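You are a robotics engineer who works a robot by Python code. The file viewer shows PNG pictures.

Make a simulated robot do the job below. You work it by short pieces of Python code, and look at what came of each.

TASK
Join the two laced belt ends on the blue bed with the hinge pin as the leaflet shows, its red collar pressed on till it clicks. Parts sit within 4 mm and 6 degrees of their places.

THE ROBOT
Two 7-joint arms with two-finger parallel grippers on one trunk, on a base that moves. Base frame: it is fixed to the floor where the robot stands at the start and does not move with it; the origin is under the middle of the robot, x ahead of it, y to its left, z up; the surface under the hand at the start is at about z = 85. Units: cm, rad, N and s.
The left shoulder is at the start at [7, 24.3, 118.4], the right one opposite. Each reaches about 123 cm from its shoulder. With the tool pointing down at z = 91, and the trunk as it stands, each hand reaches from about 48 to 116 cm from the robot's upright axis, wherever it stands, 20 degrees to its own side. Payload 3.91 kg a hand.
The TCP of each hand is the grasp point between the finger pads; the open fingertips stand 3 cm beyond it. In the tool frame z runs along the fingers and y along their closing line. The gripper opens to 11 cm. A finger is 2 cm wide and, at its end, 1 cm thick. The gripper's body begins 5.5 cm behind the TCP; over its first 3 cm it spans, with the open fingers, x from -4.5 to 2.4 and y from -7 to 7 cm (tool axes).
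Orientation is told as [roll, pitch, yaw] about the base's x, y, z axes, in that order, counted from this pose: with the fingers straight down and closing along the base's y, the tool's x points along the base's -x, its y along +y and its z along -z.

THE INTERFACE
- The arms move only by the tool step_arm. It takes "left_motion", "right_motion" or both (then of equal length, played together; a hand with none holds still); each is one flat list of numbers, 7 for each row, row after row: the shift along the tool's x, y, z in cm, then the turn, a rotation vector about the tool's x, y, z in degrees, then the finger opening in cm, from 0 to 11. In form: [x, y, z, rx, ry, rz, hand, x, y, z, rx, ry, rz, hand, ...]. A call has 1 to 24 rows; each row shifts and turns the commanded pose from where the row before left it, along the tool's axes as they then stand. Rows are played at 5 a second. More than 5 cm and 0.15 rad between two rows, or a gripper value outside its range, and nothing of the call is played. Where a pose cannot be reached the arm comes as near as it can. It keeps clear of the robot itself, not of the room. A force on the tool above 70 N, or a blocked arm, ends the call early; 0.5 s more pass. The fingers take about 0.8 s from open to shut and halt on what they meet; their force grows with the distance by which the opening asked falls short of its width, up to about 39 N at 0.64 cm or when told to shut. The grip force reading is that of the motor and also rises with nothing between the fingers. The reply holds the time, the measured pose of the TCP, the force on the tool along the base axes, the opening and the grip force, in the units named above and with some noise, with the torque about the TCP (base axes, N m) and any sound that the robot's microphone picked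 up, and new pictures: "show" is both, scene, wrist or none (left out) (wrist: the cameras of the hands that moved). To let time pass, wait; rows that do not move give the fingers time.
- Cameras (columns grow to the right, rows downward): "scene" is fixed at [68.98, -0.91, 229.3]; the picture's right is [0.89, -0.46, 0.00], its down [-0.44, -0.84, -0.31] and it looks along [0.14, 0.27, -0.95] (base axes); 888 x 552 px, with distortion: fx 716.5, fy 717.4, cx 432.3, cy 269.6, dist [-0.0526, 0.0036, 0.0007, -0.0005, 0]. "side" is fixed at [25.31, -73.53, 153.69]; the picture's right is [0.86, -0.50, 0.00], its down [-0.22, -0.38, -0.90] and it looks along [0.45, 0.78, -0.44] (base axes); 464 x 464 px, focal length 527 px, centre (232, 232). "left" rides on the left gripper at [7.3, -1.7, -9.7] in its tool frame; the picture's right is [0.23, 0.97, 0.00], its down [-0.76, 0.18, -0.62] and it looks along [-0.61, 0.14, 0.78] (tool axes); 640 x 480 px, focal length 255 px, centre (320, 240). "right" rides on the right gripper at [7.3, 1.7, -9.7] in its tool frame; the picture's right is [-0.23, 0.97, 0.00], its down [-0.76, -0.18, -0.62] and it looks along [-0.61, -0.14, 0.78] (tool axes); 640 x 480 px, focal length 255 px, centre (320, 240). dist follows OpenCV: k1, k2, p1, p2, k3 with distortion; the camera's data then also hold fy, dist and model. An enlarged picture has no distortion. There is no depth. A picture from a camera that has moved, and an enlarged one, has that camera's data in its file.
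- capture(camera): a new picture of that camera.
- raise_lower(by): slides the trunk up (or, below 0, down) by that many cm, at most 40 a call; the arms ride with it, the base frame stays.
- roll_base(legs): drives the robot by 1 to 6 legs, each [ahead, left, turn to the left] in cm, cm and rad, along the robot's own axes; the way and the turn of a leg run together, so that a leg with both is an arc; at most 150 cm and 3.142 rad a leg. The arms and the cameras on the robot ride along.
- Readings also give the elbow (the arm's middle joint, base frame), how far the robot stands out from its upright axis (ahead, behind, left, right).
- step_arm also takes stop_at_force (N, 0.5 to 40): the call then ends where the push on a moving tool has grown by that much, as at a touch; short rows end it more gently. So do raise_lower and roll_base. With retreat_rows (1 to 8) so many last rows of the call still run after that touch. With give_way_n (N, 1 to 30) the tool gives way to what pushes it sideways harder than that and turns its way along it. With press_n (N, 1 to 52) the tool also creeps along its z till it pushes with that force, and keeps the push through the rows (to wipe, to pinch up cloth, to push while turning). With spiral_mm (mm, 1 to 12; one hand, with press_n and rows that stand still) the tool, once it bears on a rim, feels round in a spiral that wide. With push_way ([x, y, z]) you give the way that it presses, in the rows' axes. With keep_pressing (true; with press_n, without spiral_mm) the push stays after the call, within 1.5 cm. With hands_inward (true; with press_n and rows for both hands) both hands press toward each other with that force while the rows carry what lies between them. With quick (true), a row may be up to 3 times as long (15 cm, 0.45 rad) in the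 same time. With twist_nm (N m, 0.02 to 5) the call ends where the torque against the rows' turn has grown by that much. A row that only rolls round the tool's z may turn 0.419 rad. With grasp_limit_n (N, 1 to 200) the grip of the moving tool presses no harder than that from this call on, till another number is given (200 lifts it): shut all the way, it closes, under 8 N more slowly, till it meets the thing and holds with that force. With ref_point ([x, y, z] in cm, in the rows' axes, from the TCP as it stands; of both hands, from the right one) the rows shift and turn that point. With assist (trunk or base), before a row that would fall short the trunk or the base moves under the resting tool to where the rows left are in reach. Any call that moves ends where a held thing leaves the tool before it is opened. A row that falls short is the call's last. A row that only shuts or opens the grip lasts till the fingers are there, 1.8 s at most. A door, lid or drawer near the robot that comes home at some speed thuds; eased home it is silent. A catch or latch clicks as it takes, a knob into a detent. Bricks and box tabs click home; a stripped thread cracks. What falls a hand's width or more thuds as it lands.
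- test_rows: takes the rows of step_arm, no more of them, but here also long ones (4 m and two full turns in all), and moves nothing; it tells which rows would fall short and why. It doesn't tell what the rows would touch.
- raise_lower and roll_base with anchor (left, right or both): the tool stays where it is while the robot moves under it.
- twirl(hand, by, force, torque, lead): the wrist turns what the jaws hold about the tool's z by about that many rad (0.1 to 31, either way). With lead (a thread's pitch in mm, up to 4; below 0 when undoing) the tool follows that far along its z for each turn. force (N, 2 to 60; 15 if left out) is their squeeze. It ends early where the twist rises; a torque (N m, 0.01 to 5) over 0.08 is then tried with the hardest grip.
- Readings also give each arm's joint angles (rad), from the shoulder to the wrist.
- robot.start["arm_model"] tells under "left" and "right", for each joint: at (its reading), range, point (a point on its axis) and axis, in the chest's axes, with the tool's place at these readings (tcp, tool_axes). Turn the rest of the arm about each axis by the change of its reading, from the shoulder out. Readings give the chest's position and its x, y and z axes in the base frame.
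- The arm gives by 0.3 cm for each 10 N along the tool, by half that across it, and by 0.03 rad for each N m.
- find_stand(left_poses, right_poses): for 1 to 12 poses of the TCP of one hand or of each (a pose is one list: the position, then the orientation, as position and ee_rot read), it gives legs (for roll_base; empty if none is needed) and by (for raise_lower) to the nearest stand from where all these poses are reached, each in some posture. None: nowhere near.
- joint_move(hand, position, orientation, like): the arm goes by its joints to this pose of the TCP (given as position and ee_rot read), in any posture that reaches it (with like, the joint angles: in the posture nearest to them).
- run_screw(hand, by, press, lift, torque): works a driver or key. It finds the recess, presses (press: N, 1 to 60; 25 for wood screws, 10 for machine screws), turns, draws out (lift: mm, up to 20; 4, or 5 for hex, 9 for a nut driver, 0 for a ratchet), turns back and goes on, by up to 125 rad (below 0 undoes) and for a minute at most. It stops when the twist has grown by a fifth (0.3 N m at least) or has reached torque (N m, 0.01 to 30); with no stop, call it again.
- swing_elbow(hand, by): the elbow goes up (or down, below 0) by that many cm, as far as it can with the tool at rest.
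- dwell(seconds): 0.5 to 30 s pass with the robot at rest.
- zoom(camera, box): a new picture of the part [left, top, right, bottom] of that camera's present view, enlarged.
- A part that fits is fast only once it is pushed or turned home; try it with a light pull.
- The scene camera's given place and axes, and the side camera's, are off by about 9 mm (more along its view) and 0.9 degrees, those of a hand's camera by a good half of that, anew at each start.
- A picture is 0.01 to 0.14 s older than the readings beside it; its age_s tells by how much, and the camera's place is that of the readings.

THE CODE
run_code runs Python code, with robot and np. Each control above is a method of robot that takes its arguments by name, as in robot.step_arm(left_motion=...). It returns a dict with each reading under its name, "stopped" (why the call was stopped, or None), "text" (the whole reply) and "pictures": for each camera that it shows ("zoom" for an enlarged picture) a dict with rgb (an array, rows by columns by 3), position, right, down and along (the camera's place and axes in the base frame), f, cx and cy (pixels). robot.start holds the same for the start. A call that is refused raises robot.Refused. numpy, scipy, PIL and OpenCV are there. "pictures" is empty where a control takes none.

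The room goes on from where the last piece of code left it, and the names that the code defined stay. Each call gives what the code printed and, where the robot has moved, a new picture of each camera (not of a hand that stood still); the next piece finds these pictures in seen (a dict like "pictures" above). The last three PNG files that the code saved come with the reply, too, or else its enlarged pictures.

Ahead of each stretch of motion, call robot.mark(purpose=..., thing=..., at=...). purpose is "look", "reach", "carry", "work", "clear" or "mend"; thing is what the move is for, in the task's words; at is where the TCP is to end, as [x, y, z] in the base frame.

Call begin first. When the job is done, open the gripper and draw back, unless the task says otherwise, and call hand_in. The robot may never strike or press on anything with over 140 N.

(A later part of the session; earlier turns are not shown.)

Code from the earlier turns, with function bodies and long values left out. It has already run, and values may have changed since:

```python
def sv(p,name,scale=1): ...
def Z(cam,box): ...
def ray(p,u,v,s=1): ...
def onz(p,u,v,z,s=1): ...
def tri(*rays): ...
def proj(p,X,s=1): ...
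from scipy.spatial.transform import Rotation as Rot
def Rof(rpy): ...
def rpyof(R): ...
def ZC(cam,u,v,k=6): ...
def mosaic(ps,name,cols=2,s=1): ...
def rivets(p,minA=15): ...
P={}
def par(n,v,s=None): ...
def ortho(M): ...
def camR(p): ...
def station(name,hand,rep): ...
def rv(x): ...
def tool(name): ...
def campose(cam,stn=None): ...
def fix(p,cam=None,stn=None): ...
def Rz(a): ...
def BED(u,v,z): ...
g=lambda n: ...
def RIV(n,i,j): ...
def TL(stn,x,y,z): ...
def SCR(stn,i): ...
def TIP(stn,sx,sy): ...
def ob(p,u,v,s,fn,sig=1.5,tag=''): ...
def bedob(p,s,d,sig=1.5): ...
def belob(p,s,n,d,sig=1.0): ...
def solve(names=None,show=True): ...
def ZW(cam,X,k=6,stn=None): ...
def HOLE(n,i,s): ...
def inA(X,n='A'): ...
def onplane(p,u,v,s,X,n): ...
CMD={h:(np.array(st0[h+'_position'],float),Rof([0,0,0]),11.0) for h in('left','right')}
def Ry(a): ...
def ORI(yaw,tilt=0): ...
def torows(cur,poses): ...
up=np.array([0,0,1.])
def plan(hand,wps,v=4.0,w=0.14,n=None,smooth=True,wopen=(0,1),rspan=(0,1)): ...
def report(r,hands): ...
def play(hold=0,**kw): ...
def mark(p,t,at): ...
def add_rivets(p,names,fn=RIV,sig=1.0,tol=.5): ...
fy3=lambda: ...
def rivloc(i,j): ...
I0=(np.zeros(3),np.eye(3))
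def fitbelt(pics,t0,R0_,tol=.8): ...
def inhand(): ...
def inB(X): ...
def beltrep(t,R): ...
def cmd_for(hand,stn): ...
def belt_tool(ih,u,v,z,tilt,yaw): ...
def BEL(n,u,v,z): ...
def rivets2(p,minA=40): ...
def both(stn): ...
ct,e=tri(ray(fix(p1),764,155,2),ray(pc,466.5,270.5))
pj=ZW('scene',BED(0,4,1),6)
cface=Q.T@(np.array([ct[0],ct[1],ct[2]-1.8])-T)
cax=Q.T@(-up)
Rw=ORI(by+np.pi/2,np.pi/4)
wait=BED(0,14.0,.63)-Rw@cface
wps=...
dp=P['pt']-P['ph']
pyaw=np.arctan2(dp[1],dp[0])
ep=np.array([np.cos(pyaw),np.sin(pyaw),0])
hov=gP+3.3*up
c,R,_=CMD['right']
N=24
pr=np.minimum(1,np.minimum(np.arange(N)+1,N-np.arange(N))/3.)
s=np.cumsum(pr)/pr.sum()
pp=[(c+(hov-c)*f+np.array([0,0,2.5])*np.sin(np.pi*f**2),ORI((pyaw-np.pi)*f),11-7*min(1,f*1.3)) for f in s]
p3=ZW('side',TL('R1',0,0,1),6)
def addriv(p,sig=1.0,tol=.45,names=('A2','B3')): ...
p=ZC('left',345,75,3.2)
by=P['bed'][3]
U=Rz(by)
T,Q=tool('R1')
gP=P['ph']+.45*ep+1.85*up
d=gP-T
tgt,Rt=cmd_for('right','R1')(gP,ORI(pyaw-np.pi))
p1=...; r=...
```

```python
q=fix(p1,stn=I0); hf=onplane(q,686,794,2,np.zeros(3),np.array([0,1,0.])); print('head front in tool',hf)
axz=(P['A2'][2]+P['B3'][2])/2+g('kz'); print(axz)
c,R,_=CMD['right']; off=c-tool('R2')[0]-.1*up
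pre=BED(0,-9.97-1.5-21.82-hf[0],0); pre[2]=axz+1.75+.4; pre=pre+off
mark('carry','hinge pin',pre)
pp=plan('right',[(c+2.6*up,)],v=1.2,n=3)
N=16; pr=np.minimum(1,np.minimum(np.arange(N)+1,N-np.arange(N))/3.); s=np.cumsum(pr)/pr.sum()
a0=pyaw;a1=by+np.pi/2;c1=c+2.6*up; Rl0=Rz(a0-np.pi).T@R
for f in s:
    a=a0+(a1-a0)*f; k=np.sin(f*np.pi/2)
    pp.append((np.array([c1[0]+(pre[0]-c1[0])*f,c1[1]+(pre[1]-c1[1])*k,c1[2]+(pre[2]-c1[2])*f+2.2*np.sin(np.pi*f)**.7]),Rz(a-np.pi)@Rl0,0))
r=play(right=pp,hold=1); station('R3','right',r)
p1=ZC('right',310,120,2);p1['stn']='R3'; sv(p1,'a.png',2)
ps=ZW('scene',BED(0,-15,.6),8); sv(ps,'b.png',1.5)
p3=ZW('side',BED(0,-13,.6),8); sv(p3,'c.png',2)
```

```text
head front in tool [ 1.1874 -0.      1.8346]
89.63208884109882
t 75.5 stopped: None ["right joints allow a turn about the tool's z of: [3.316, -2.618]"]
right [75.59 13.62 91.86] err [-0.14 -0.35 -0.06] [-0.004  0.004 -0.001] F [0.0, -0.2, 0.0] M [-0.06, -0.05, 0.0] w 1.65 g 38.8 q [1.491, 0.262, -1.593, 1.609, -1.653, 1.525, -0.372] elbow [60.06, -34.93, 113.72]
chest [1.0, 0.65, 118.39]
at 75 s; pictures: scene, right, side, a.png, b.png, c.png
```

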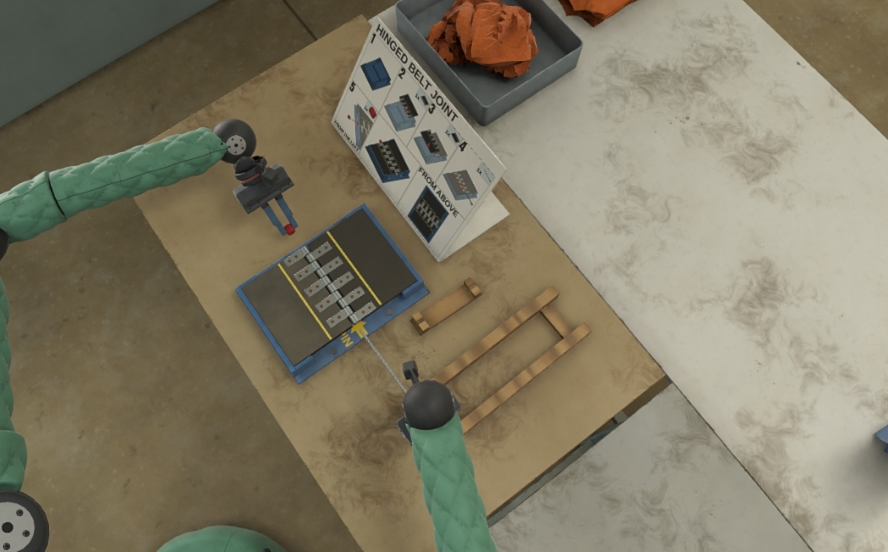

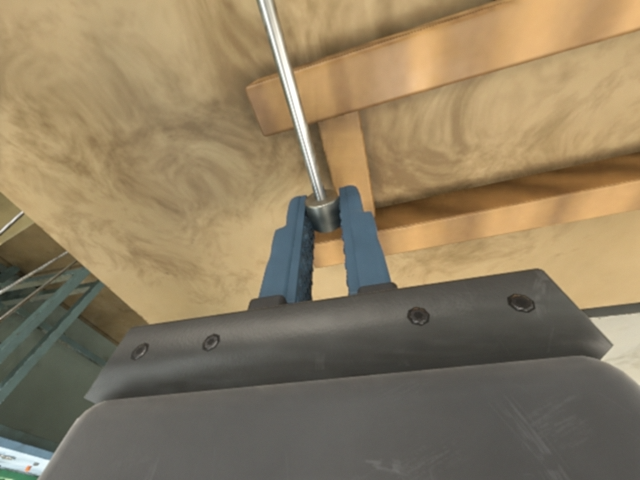

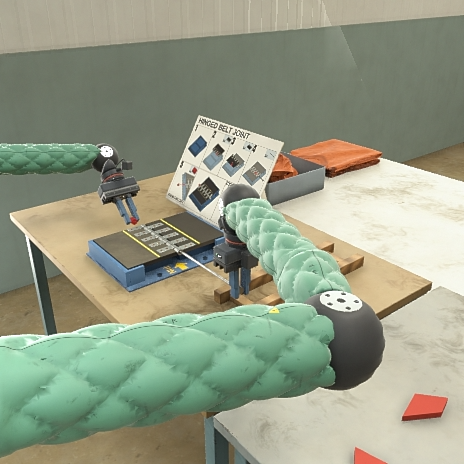

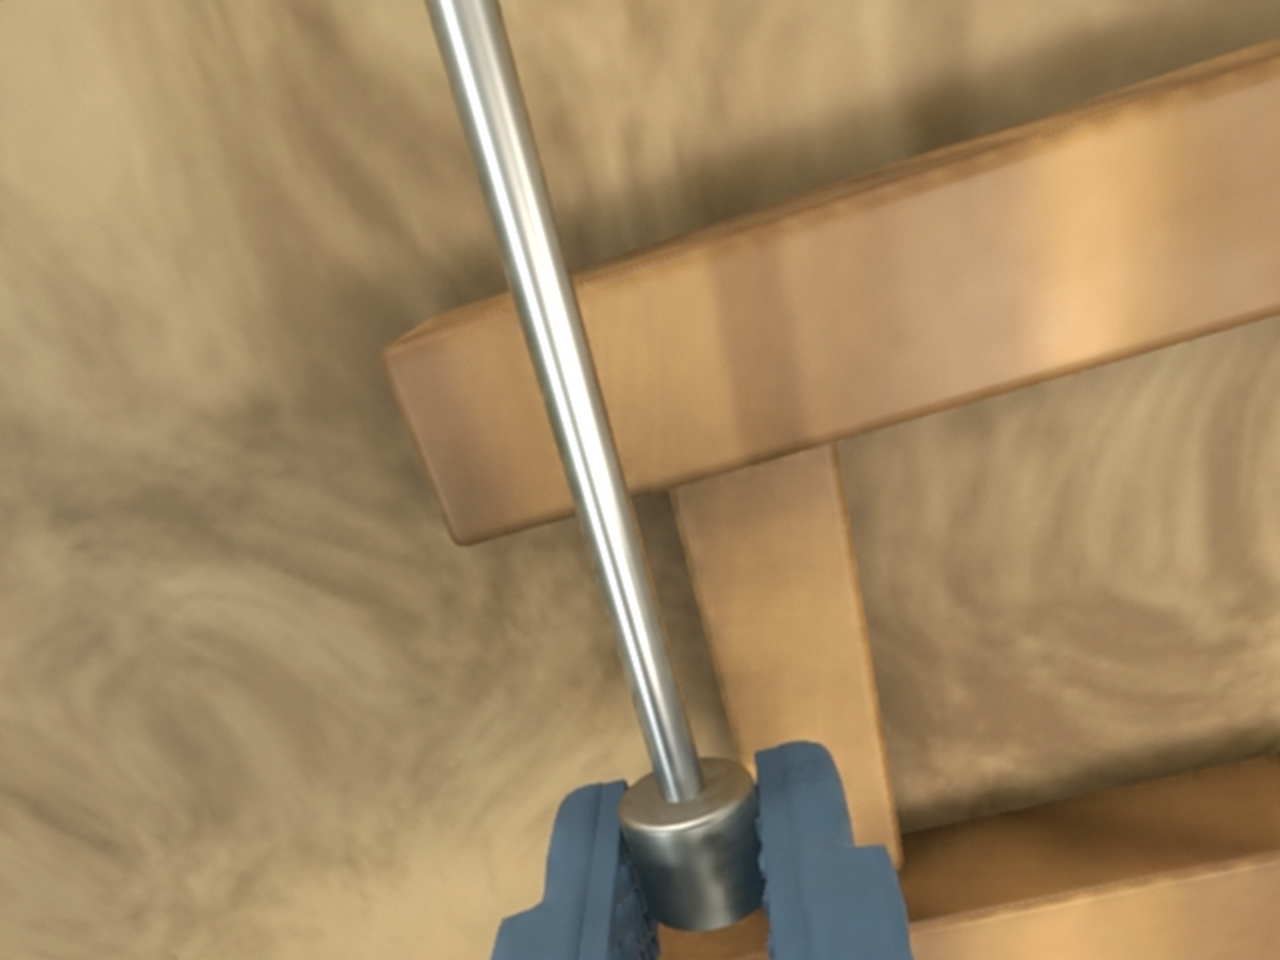

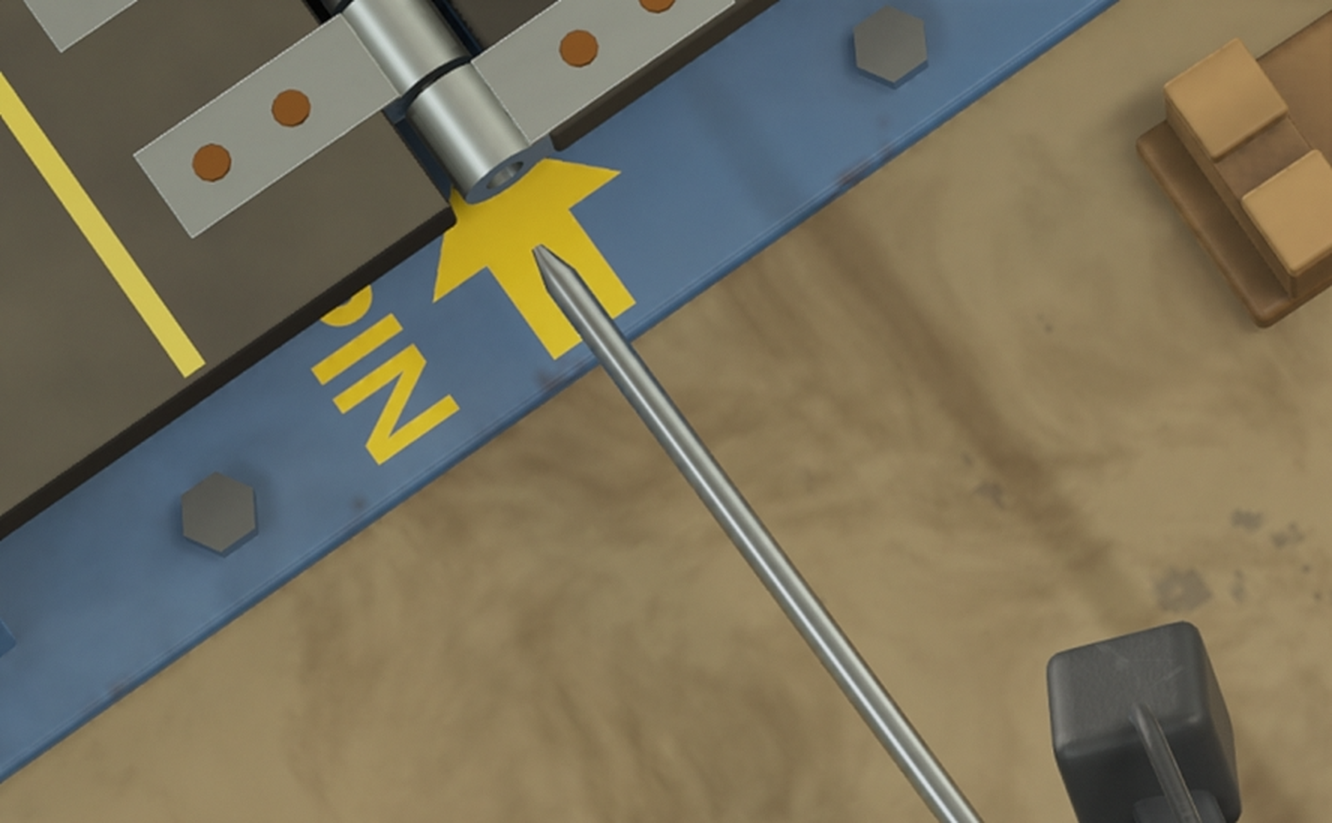

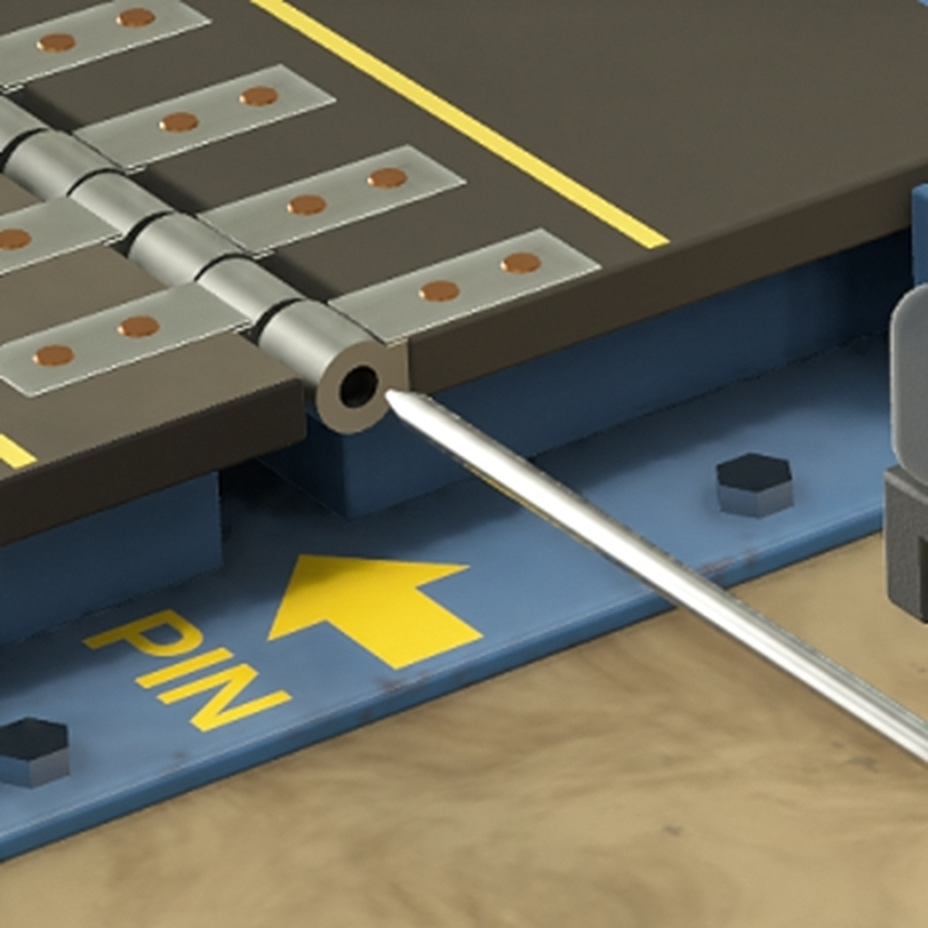

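```python
H,e=tri(ray(ps,504.5,175.5,1.5),ray(p3,358.5,386,2)); print('hole',inB(H),e,inB(HOLE('A2',0,-1)))
Tp,e=tri(ray(ps,538,247,1.5),ray(p3,388,394,2)); print('tip',inB(Tp),e)
T,Q=tool('R3'); print('head by reading',inB(T+Q@hf),'len',np.linalg.norm(T+Q@hf-Tp))
ph3=ZW('side',T+Q@np.array([2,0,0]),6); sv(ph3,'a.png',2)
print(proj(ph3,T+Q@hf,2))
from scipy.ndimage import map_coordinates
def strip(p,A,B,half=.8,n=400,m=81):
    a,b=proj(p,A),proj(p,B); d=(b-a)/np.linalg.norm(b-a); nn=np.array([-d[1],d[0]])
    X=A+(B-A)*np.linspace(0,1,n)[:,None]; c=proj(p,X); sc=p['f']/((X-p['position'])@p['along'])
    g_=c[None]+nn[None,None]*(np.linspace(-half,half,m)[:,None,None]*sc[None,:,None])
    im=np.asarray(p['rgb']).astype(float)
    return np.stack([map_coordinates(im[...,k],[g_[...,1],g_[...,0]],order=1) for k in range(3)],-1).astype(np.uint8)
pa=ZW('scene',BED(0,-21,1),5); pb=ZW('side',BED(0,-22,1),6)
sv({'rgb':np.concatenate([strip(pa,Tp,T+Q@hf),strip(pb,Tp,T+Q@hf)])},'b.png',3)
```

```text
hole [ 0.047  -9.9821  0.6384] [0.007158486172512501, 0.007158486172485348] [ 0.0682 -9.947   0.6443]
tip [ -0.2676 -11.4645   1.2046] [0.03731641994849701, 0.037316419948478355]
head by reading [  0.0152 -33.428    1.0363] len 21.965974317663537
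[491.9627 570.0288]
at 75 s; pictures: a.png, b.png
```

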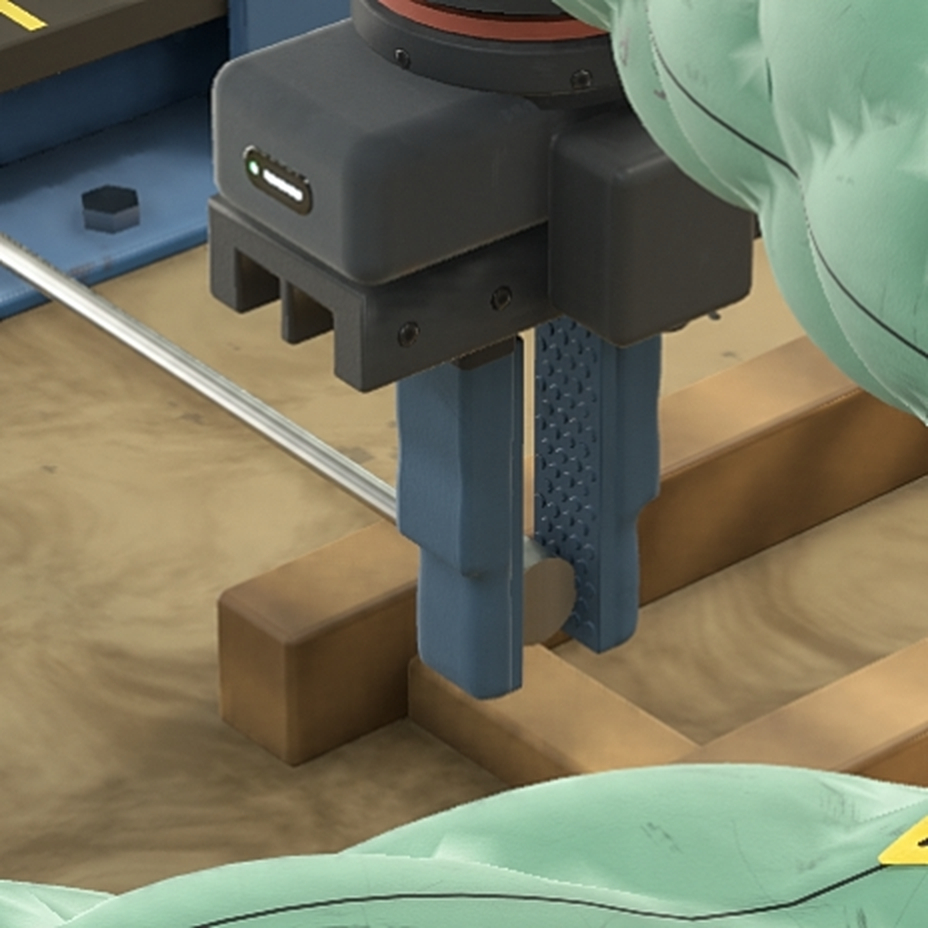

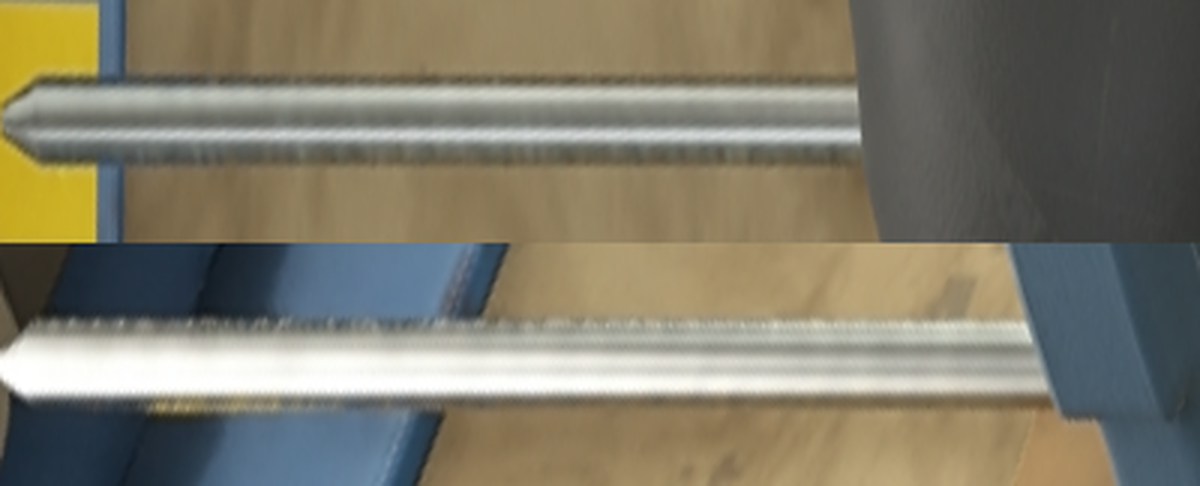

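```python
v_=U[:,1]
def align(Tp,Hd,tip_to):
    d=(Tp-Hd)/np.linalg.norm(Tp-Hd); dR=rv(np.cross(d,v_)); c,R,_=CMD['right']
    return tip_to+dR@(c-Tp),dR@R
tg=align(Tp,T+Q@hf,BED(.03,-10.4,.64))
mark('work','hinge pin',BED(0,-11.2,2.45))
r=play(right=plan('right',[tg],v=.6),hold=2,stop_at_force=8); station('R4','right',r)
ps=ZW('scene',BED(0,-11,.6),16); sv(ps,'b.png',1)
p3=ZW('side',BED(0,-11,.6),16); sv(p3,'c.png',2)
T,Q=tool('R4'); print(inB(T+Q@hf))
A_,B_=BED(.03,-8,.64),BED(.03,-30,.64)
pa=ZW('scene',BED(0,-19,1),5); pb=ZW('side',BED(0,-20,1),6)
sv({'rgb':np.concatenate([strip(pa,A_,B_),strip(pb,A_,B_)])},'a.png',3)
```

```text
t 76.8 stopped: None ["right joints allow a turn about the tool's z of: [3.316, -2.618]"]
right [75.36 14.78 91.42] err [-0.22 -0.25 -0.11] [0.001 0.004 0.003] F [-0.8, -0.4, -0.7] M [-0.07, 0.0, -0.02] w 1.65 g 39.3 q [1.487, 0.244, -1.597, 1.597, -1.656, 1.524, -0.356] elbow [60.41, -33.73, 113.57]
chest [1.0, 0.66, 118.39]
[ -0.0285 -32.2522   0.5928]
at 77 s; pictures: scene, right, side, b.png, c.png, a.png
```

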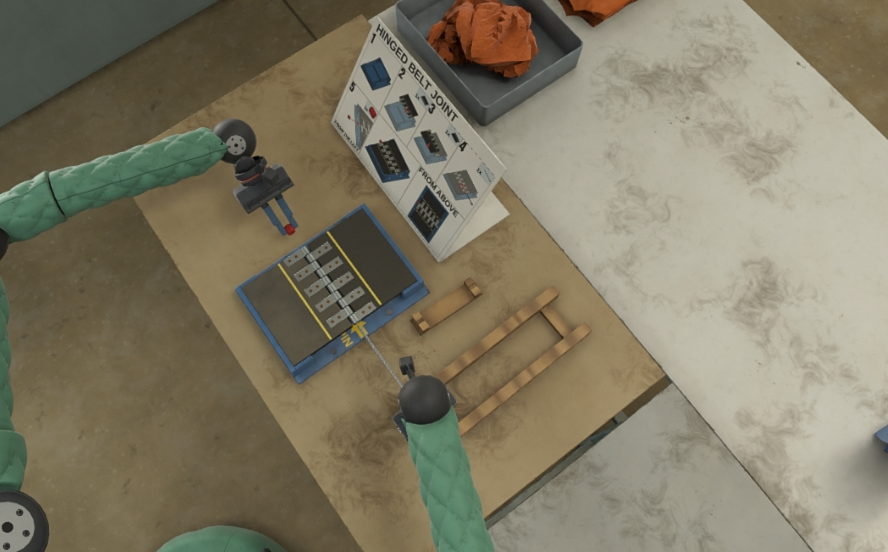

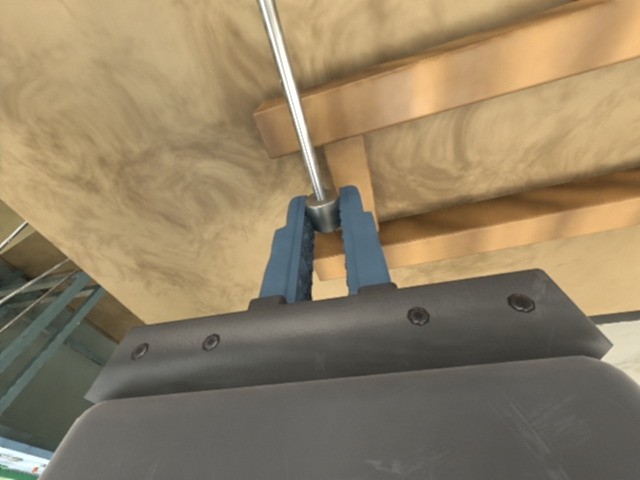

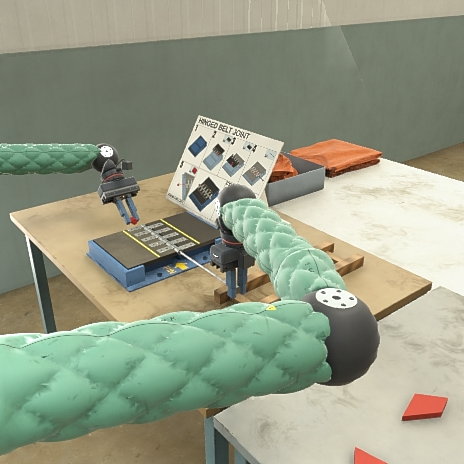

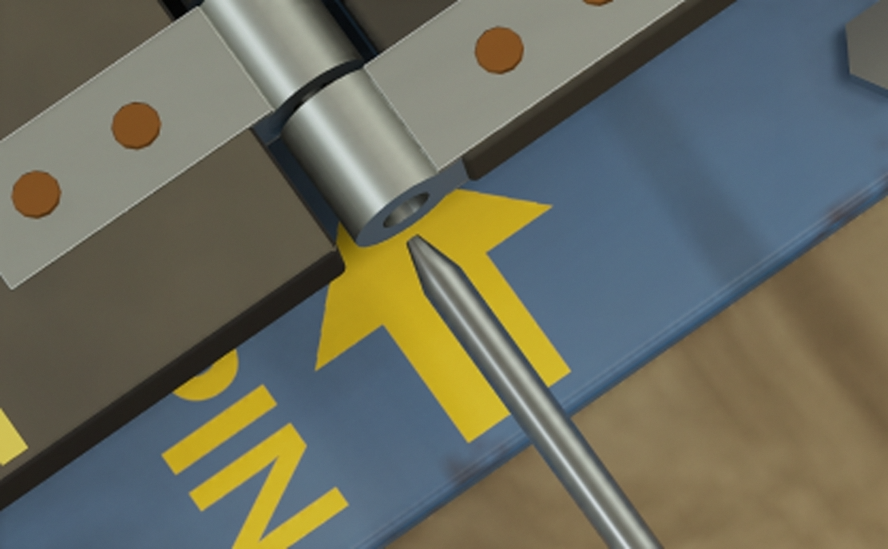

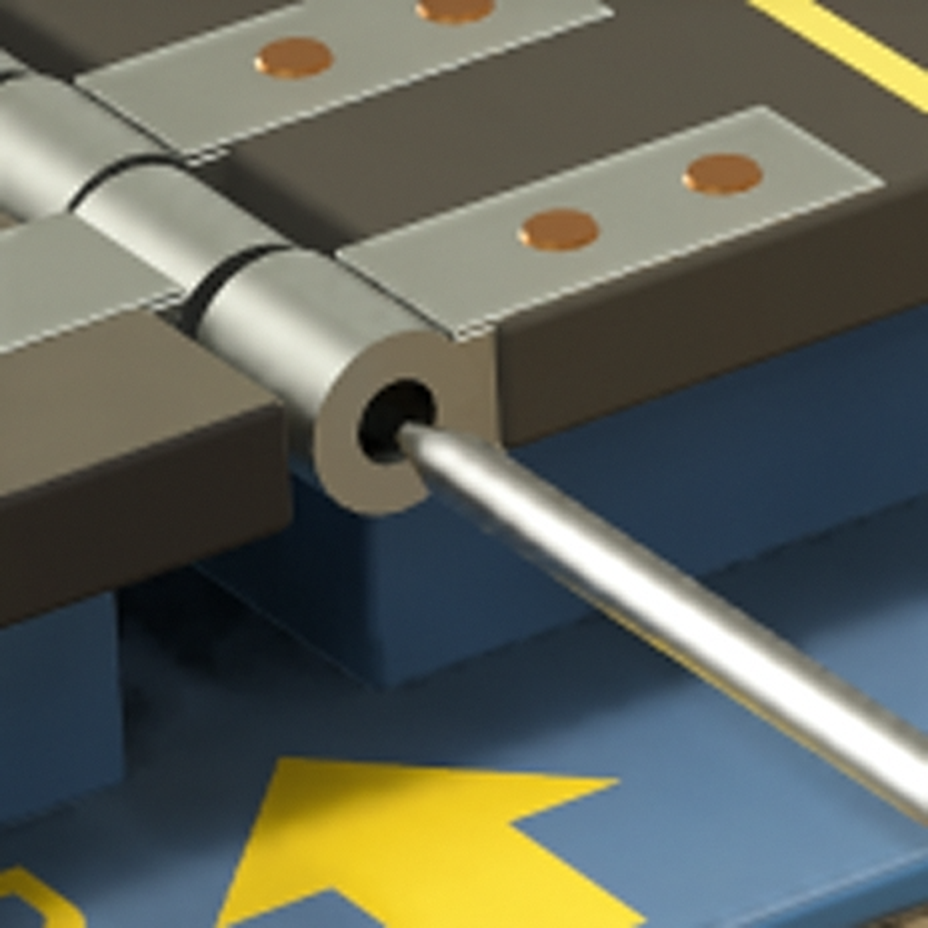

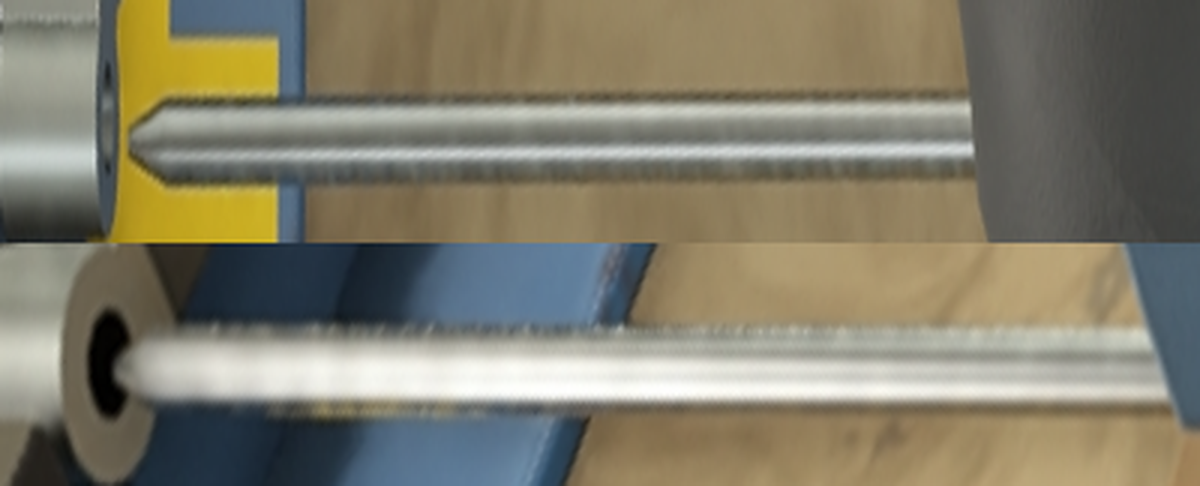

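```python
Tp,e=tri(ray(ps,412.5,238.5),ray(p3,402,432,2)); print('tip',inB(Tp),e)
d=np.array([.03,0,.65])-inB(Tp); d[1]=.15; print(d)
c,R,_=CMD['right']; c1=c+U@d
pp=[(c1,R,0),(c1+.3*v_,R,0)]+[(c1+(.3+.45*k)*v_,R,0) for k in range(1,11)]
r=play(right=pp,hold=2,stop_at_force=10); station('R5','right',r)
T,Q=tool('R5'); print(inB(T+Q@hf),U.T@r['right_wrist_force'],U.T@r['right_moment'])
pa=ZW('scene',BED(0,-17,1),5); pb=ZW('side',BED(0,-18,1),6)
sv({'rgb':np.concatenate([strip(pa,A_,B_),strip(pb,A_,B_)])},'a.png',3)
```

```text
tip [ -0.1186 -10.3716   0.7383] [0.016619331613164007, 0.016619331613176847]
[ 0.1486  0.15   -0.0883]
t 79.8 stopped: None ["right joints allow a turn about the tool's z of: [3.316, -2.618]"]
right [74.89 19.66 91.55] err [-0.11 -0.29  0.11] [-0.005 -0.003  0.002] F [-0.1, -1.5, -0.1] M [-0.04, 0.03, 0.15] w 1.65 g 38.9 q [1.487, 0.159, -1.599, 1.536, -1.662, 1.529, -0.33] elbow [60.97, -29.06, 113.89]
chest [0.99, 0.7, 118.39]
[  0.2397 -27.3693   0.7145] [-0.3205 -1.4688 -0.1   ] [-0.0351  0.0356  0.15  ]
at 80 s; pictures: scene, right, side, a.png
```

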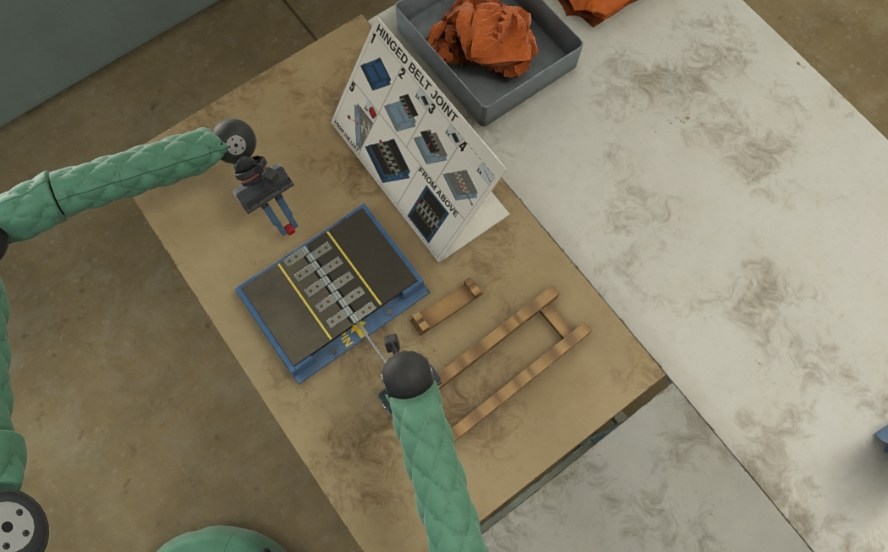

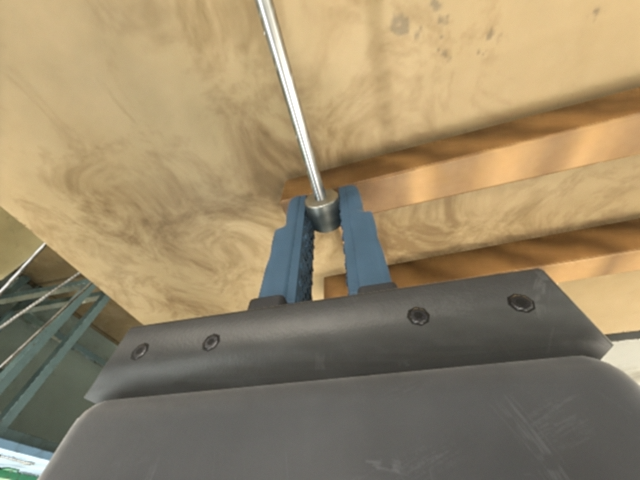

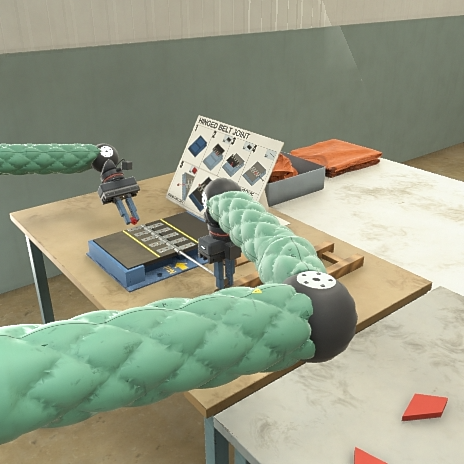

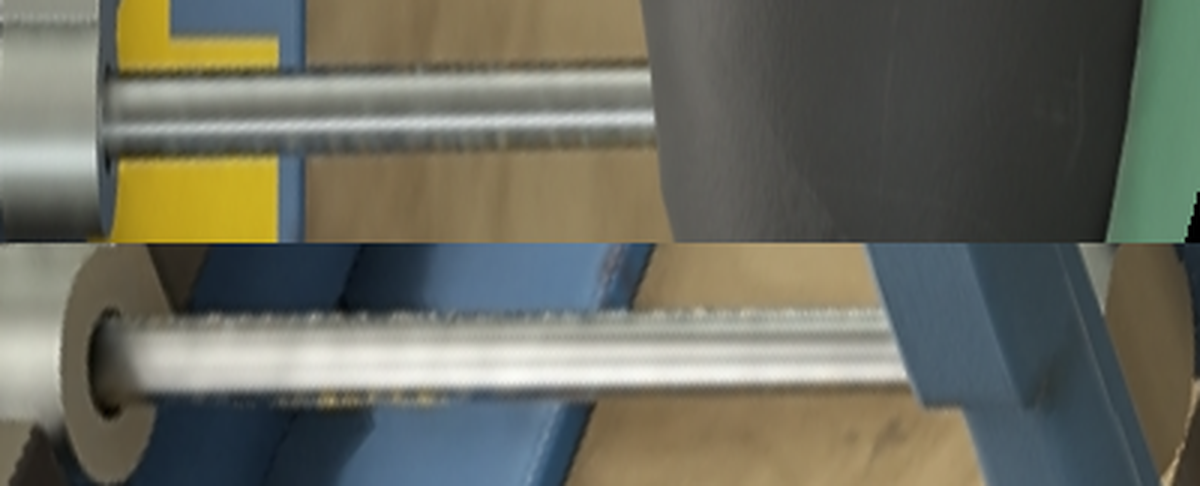

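```python
c,R,_=CMD['right']; c1=c+U@np.array([-.15,.6,-.02])
pp=[(c1,R,0)]+[(c1+k*v_*(15.7/16),R,0) for k in range(1,17)]
r=play(right=pp,hold=2,stop_at_force=15); station('R6','right',r)
T,Q=tool('R6'); print(inB(T+Q@hf),U.T@r['right_wrist_force'],U.T@r['right_moment'])
p1=ZC('right',310,150,2.5);p1['stn']='R6'; sv(p1,'a.png',2)
p2=ZC('left',335,140,3); sv(p2,'b.png',2)
```

```text
t 86.8 stopped: None ["right joints allow a turn about the tool's z of: [3.316, -2.618]"]
right [72.28 35.84 91.3 ] err [-0.16 -0.21 -0.12] [-0.007 -0.002 -0.   ] F [-0.7, -0.1, -0.1] M [-0.03, 0.01, 0.08] w 1.65 g 38.8 q [1.484, -0.133, -1.599, 1.278, -1.658, 1.531, -0.295] elbow [59.96, -13.24, 113.72]
chest [1.04, 0.86, 118.41]
[  0.0472 -10.9849   0.4622] [-0.7071  0.0045 -0.1   ] [-0.0282  0.0143  0.08  ]
at 87 s; pictures: scene, right, side, a.png, b.png
```

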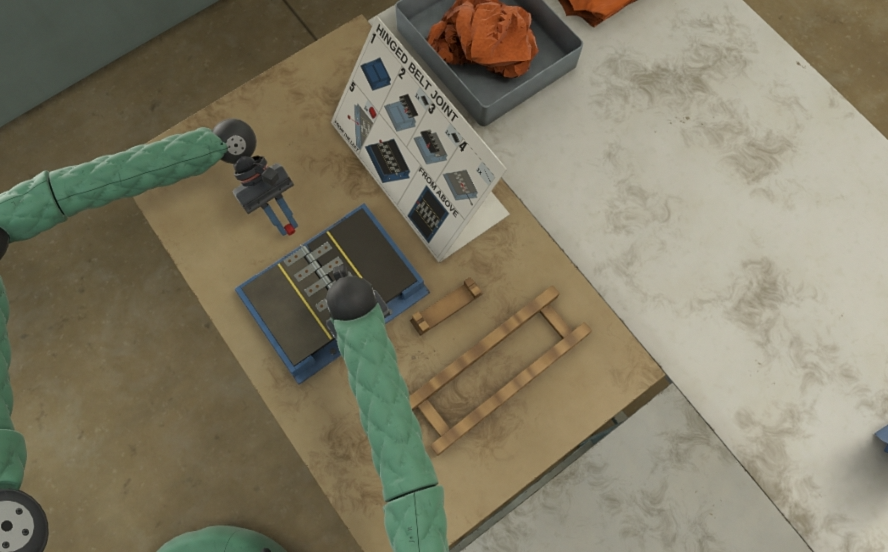

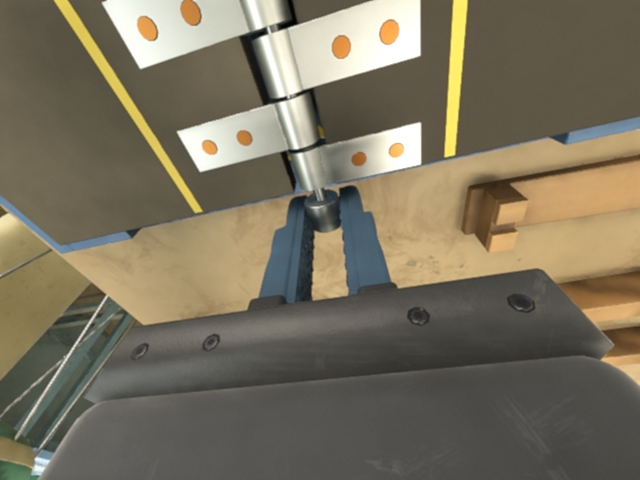

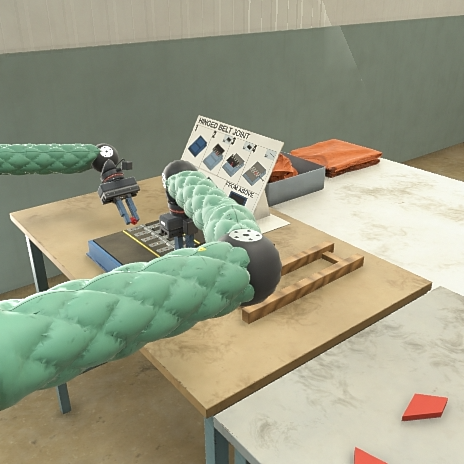

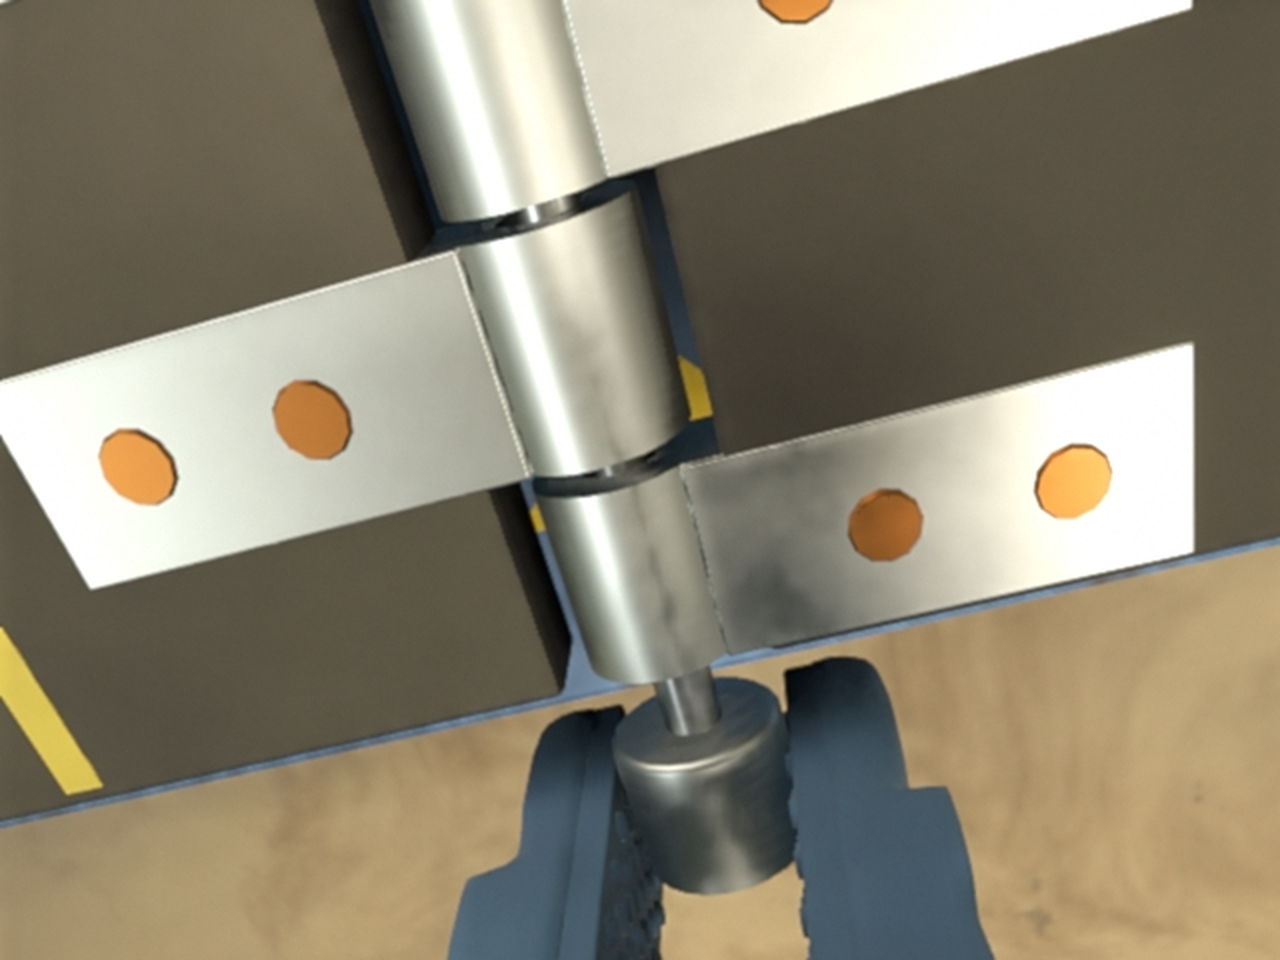

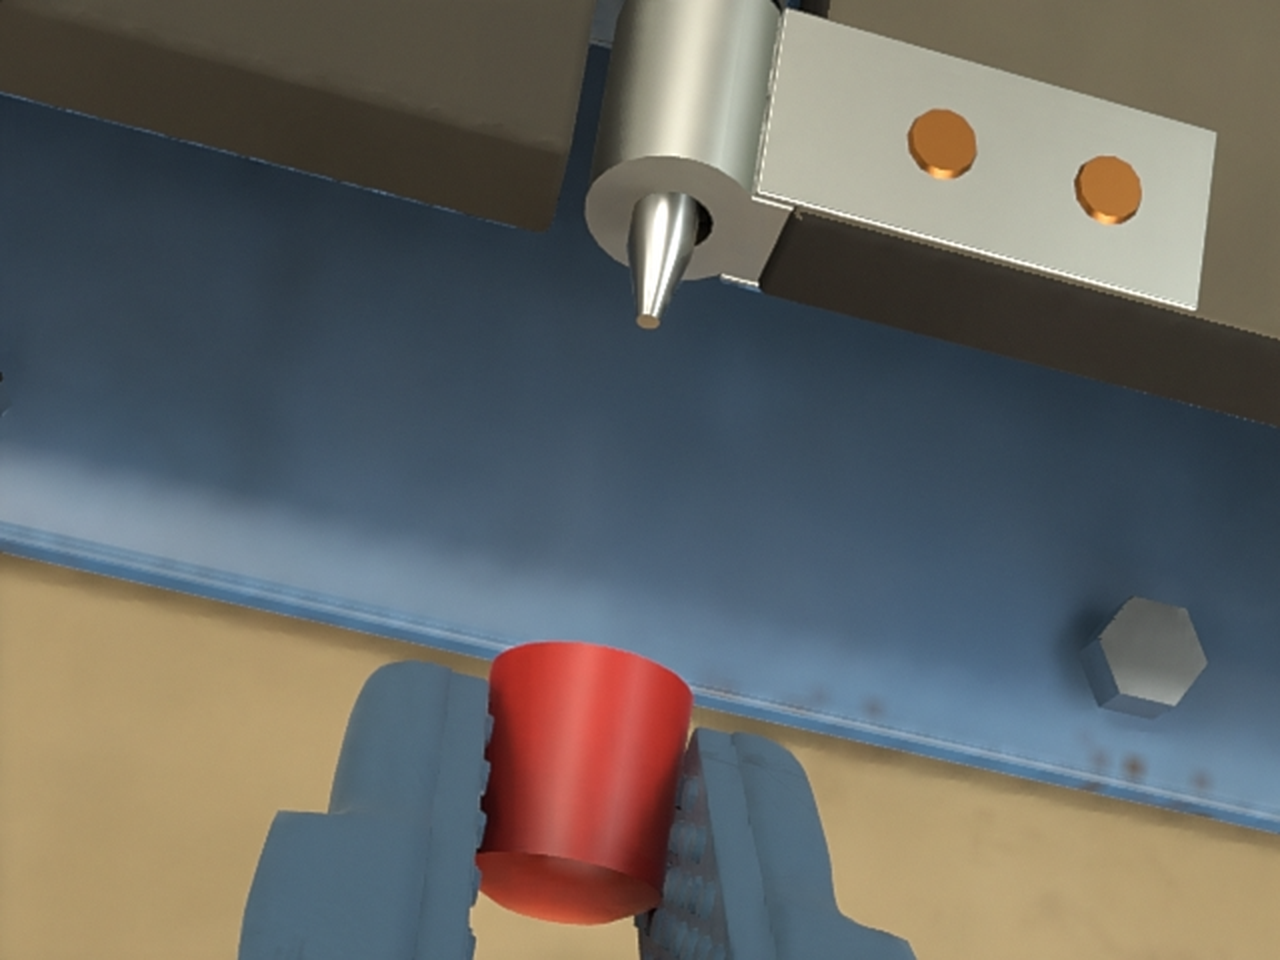

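```python
c,R,_=CMD['right']
pp=[(c+U@np.array([-.02,x,0]),R,0) for x in (.3,.6,.8,.95,1.08)]
r=play(right=pp,hold=2,stop_at_force=7); station('R7','right',r); station('L19','left',r)
T,Q=tool('R7'); print(inB(T+Q@hf),U.T@r['right_wrist_force'],U.T@r['right_moment'],r['left_position'])
p1=ZC('right',318,190,5);p1['stn']='R7'
p2=ZC('left',333,150,4); p2['stn']='L19'; mosaic([p1,p2],'a.png',1,1.5)
ps=ZW('scene',BED(0,12.5,.6),14); sv(ps,'b.png',1)
p3=ZW('side',BED(0,12.5,.6),16); sv(p3,'c.png',2)
```

```text
t 88.5 stopped: None ["right joints allow a turn about the tool's z of: [3.316, -2.618]"]
right [72.23 36.8  91.36] err [-0.03 -0.31 -0.06] [-0.007 -0.002 -0.   ] F [-2.5, -5.7, -0.1] M [-0.09, 0.05, 0.13] w 1.65 g 38.6 q [1.482, -0.152, -1.6, 1.255, -1.658, 1.532, -0.297] elbow [59.52, -12.5, 113.26]
chest [0.91, 0.82, 118.28]
[  0.1396 -10.0281   0.5222] [-3.3146 -5.2681 -0.1   ] [-0.0816  0.0627  0.13  ] [67.87, 65.0, 91.21]
at 88 s; pictures: scene, right, side, a.png, b.png, c.png
```

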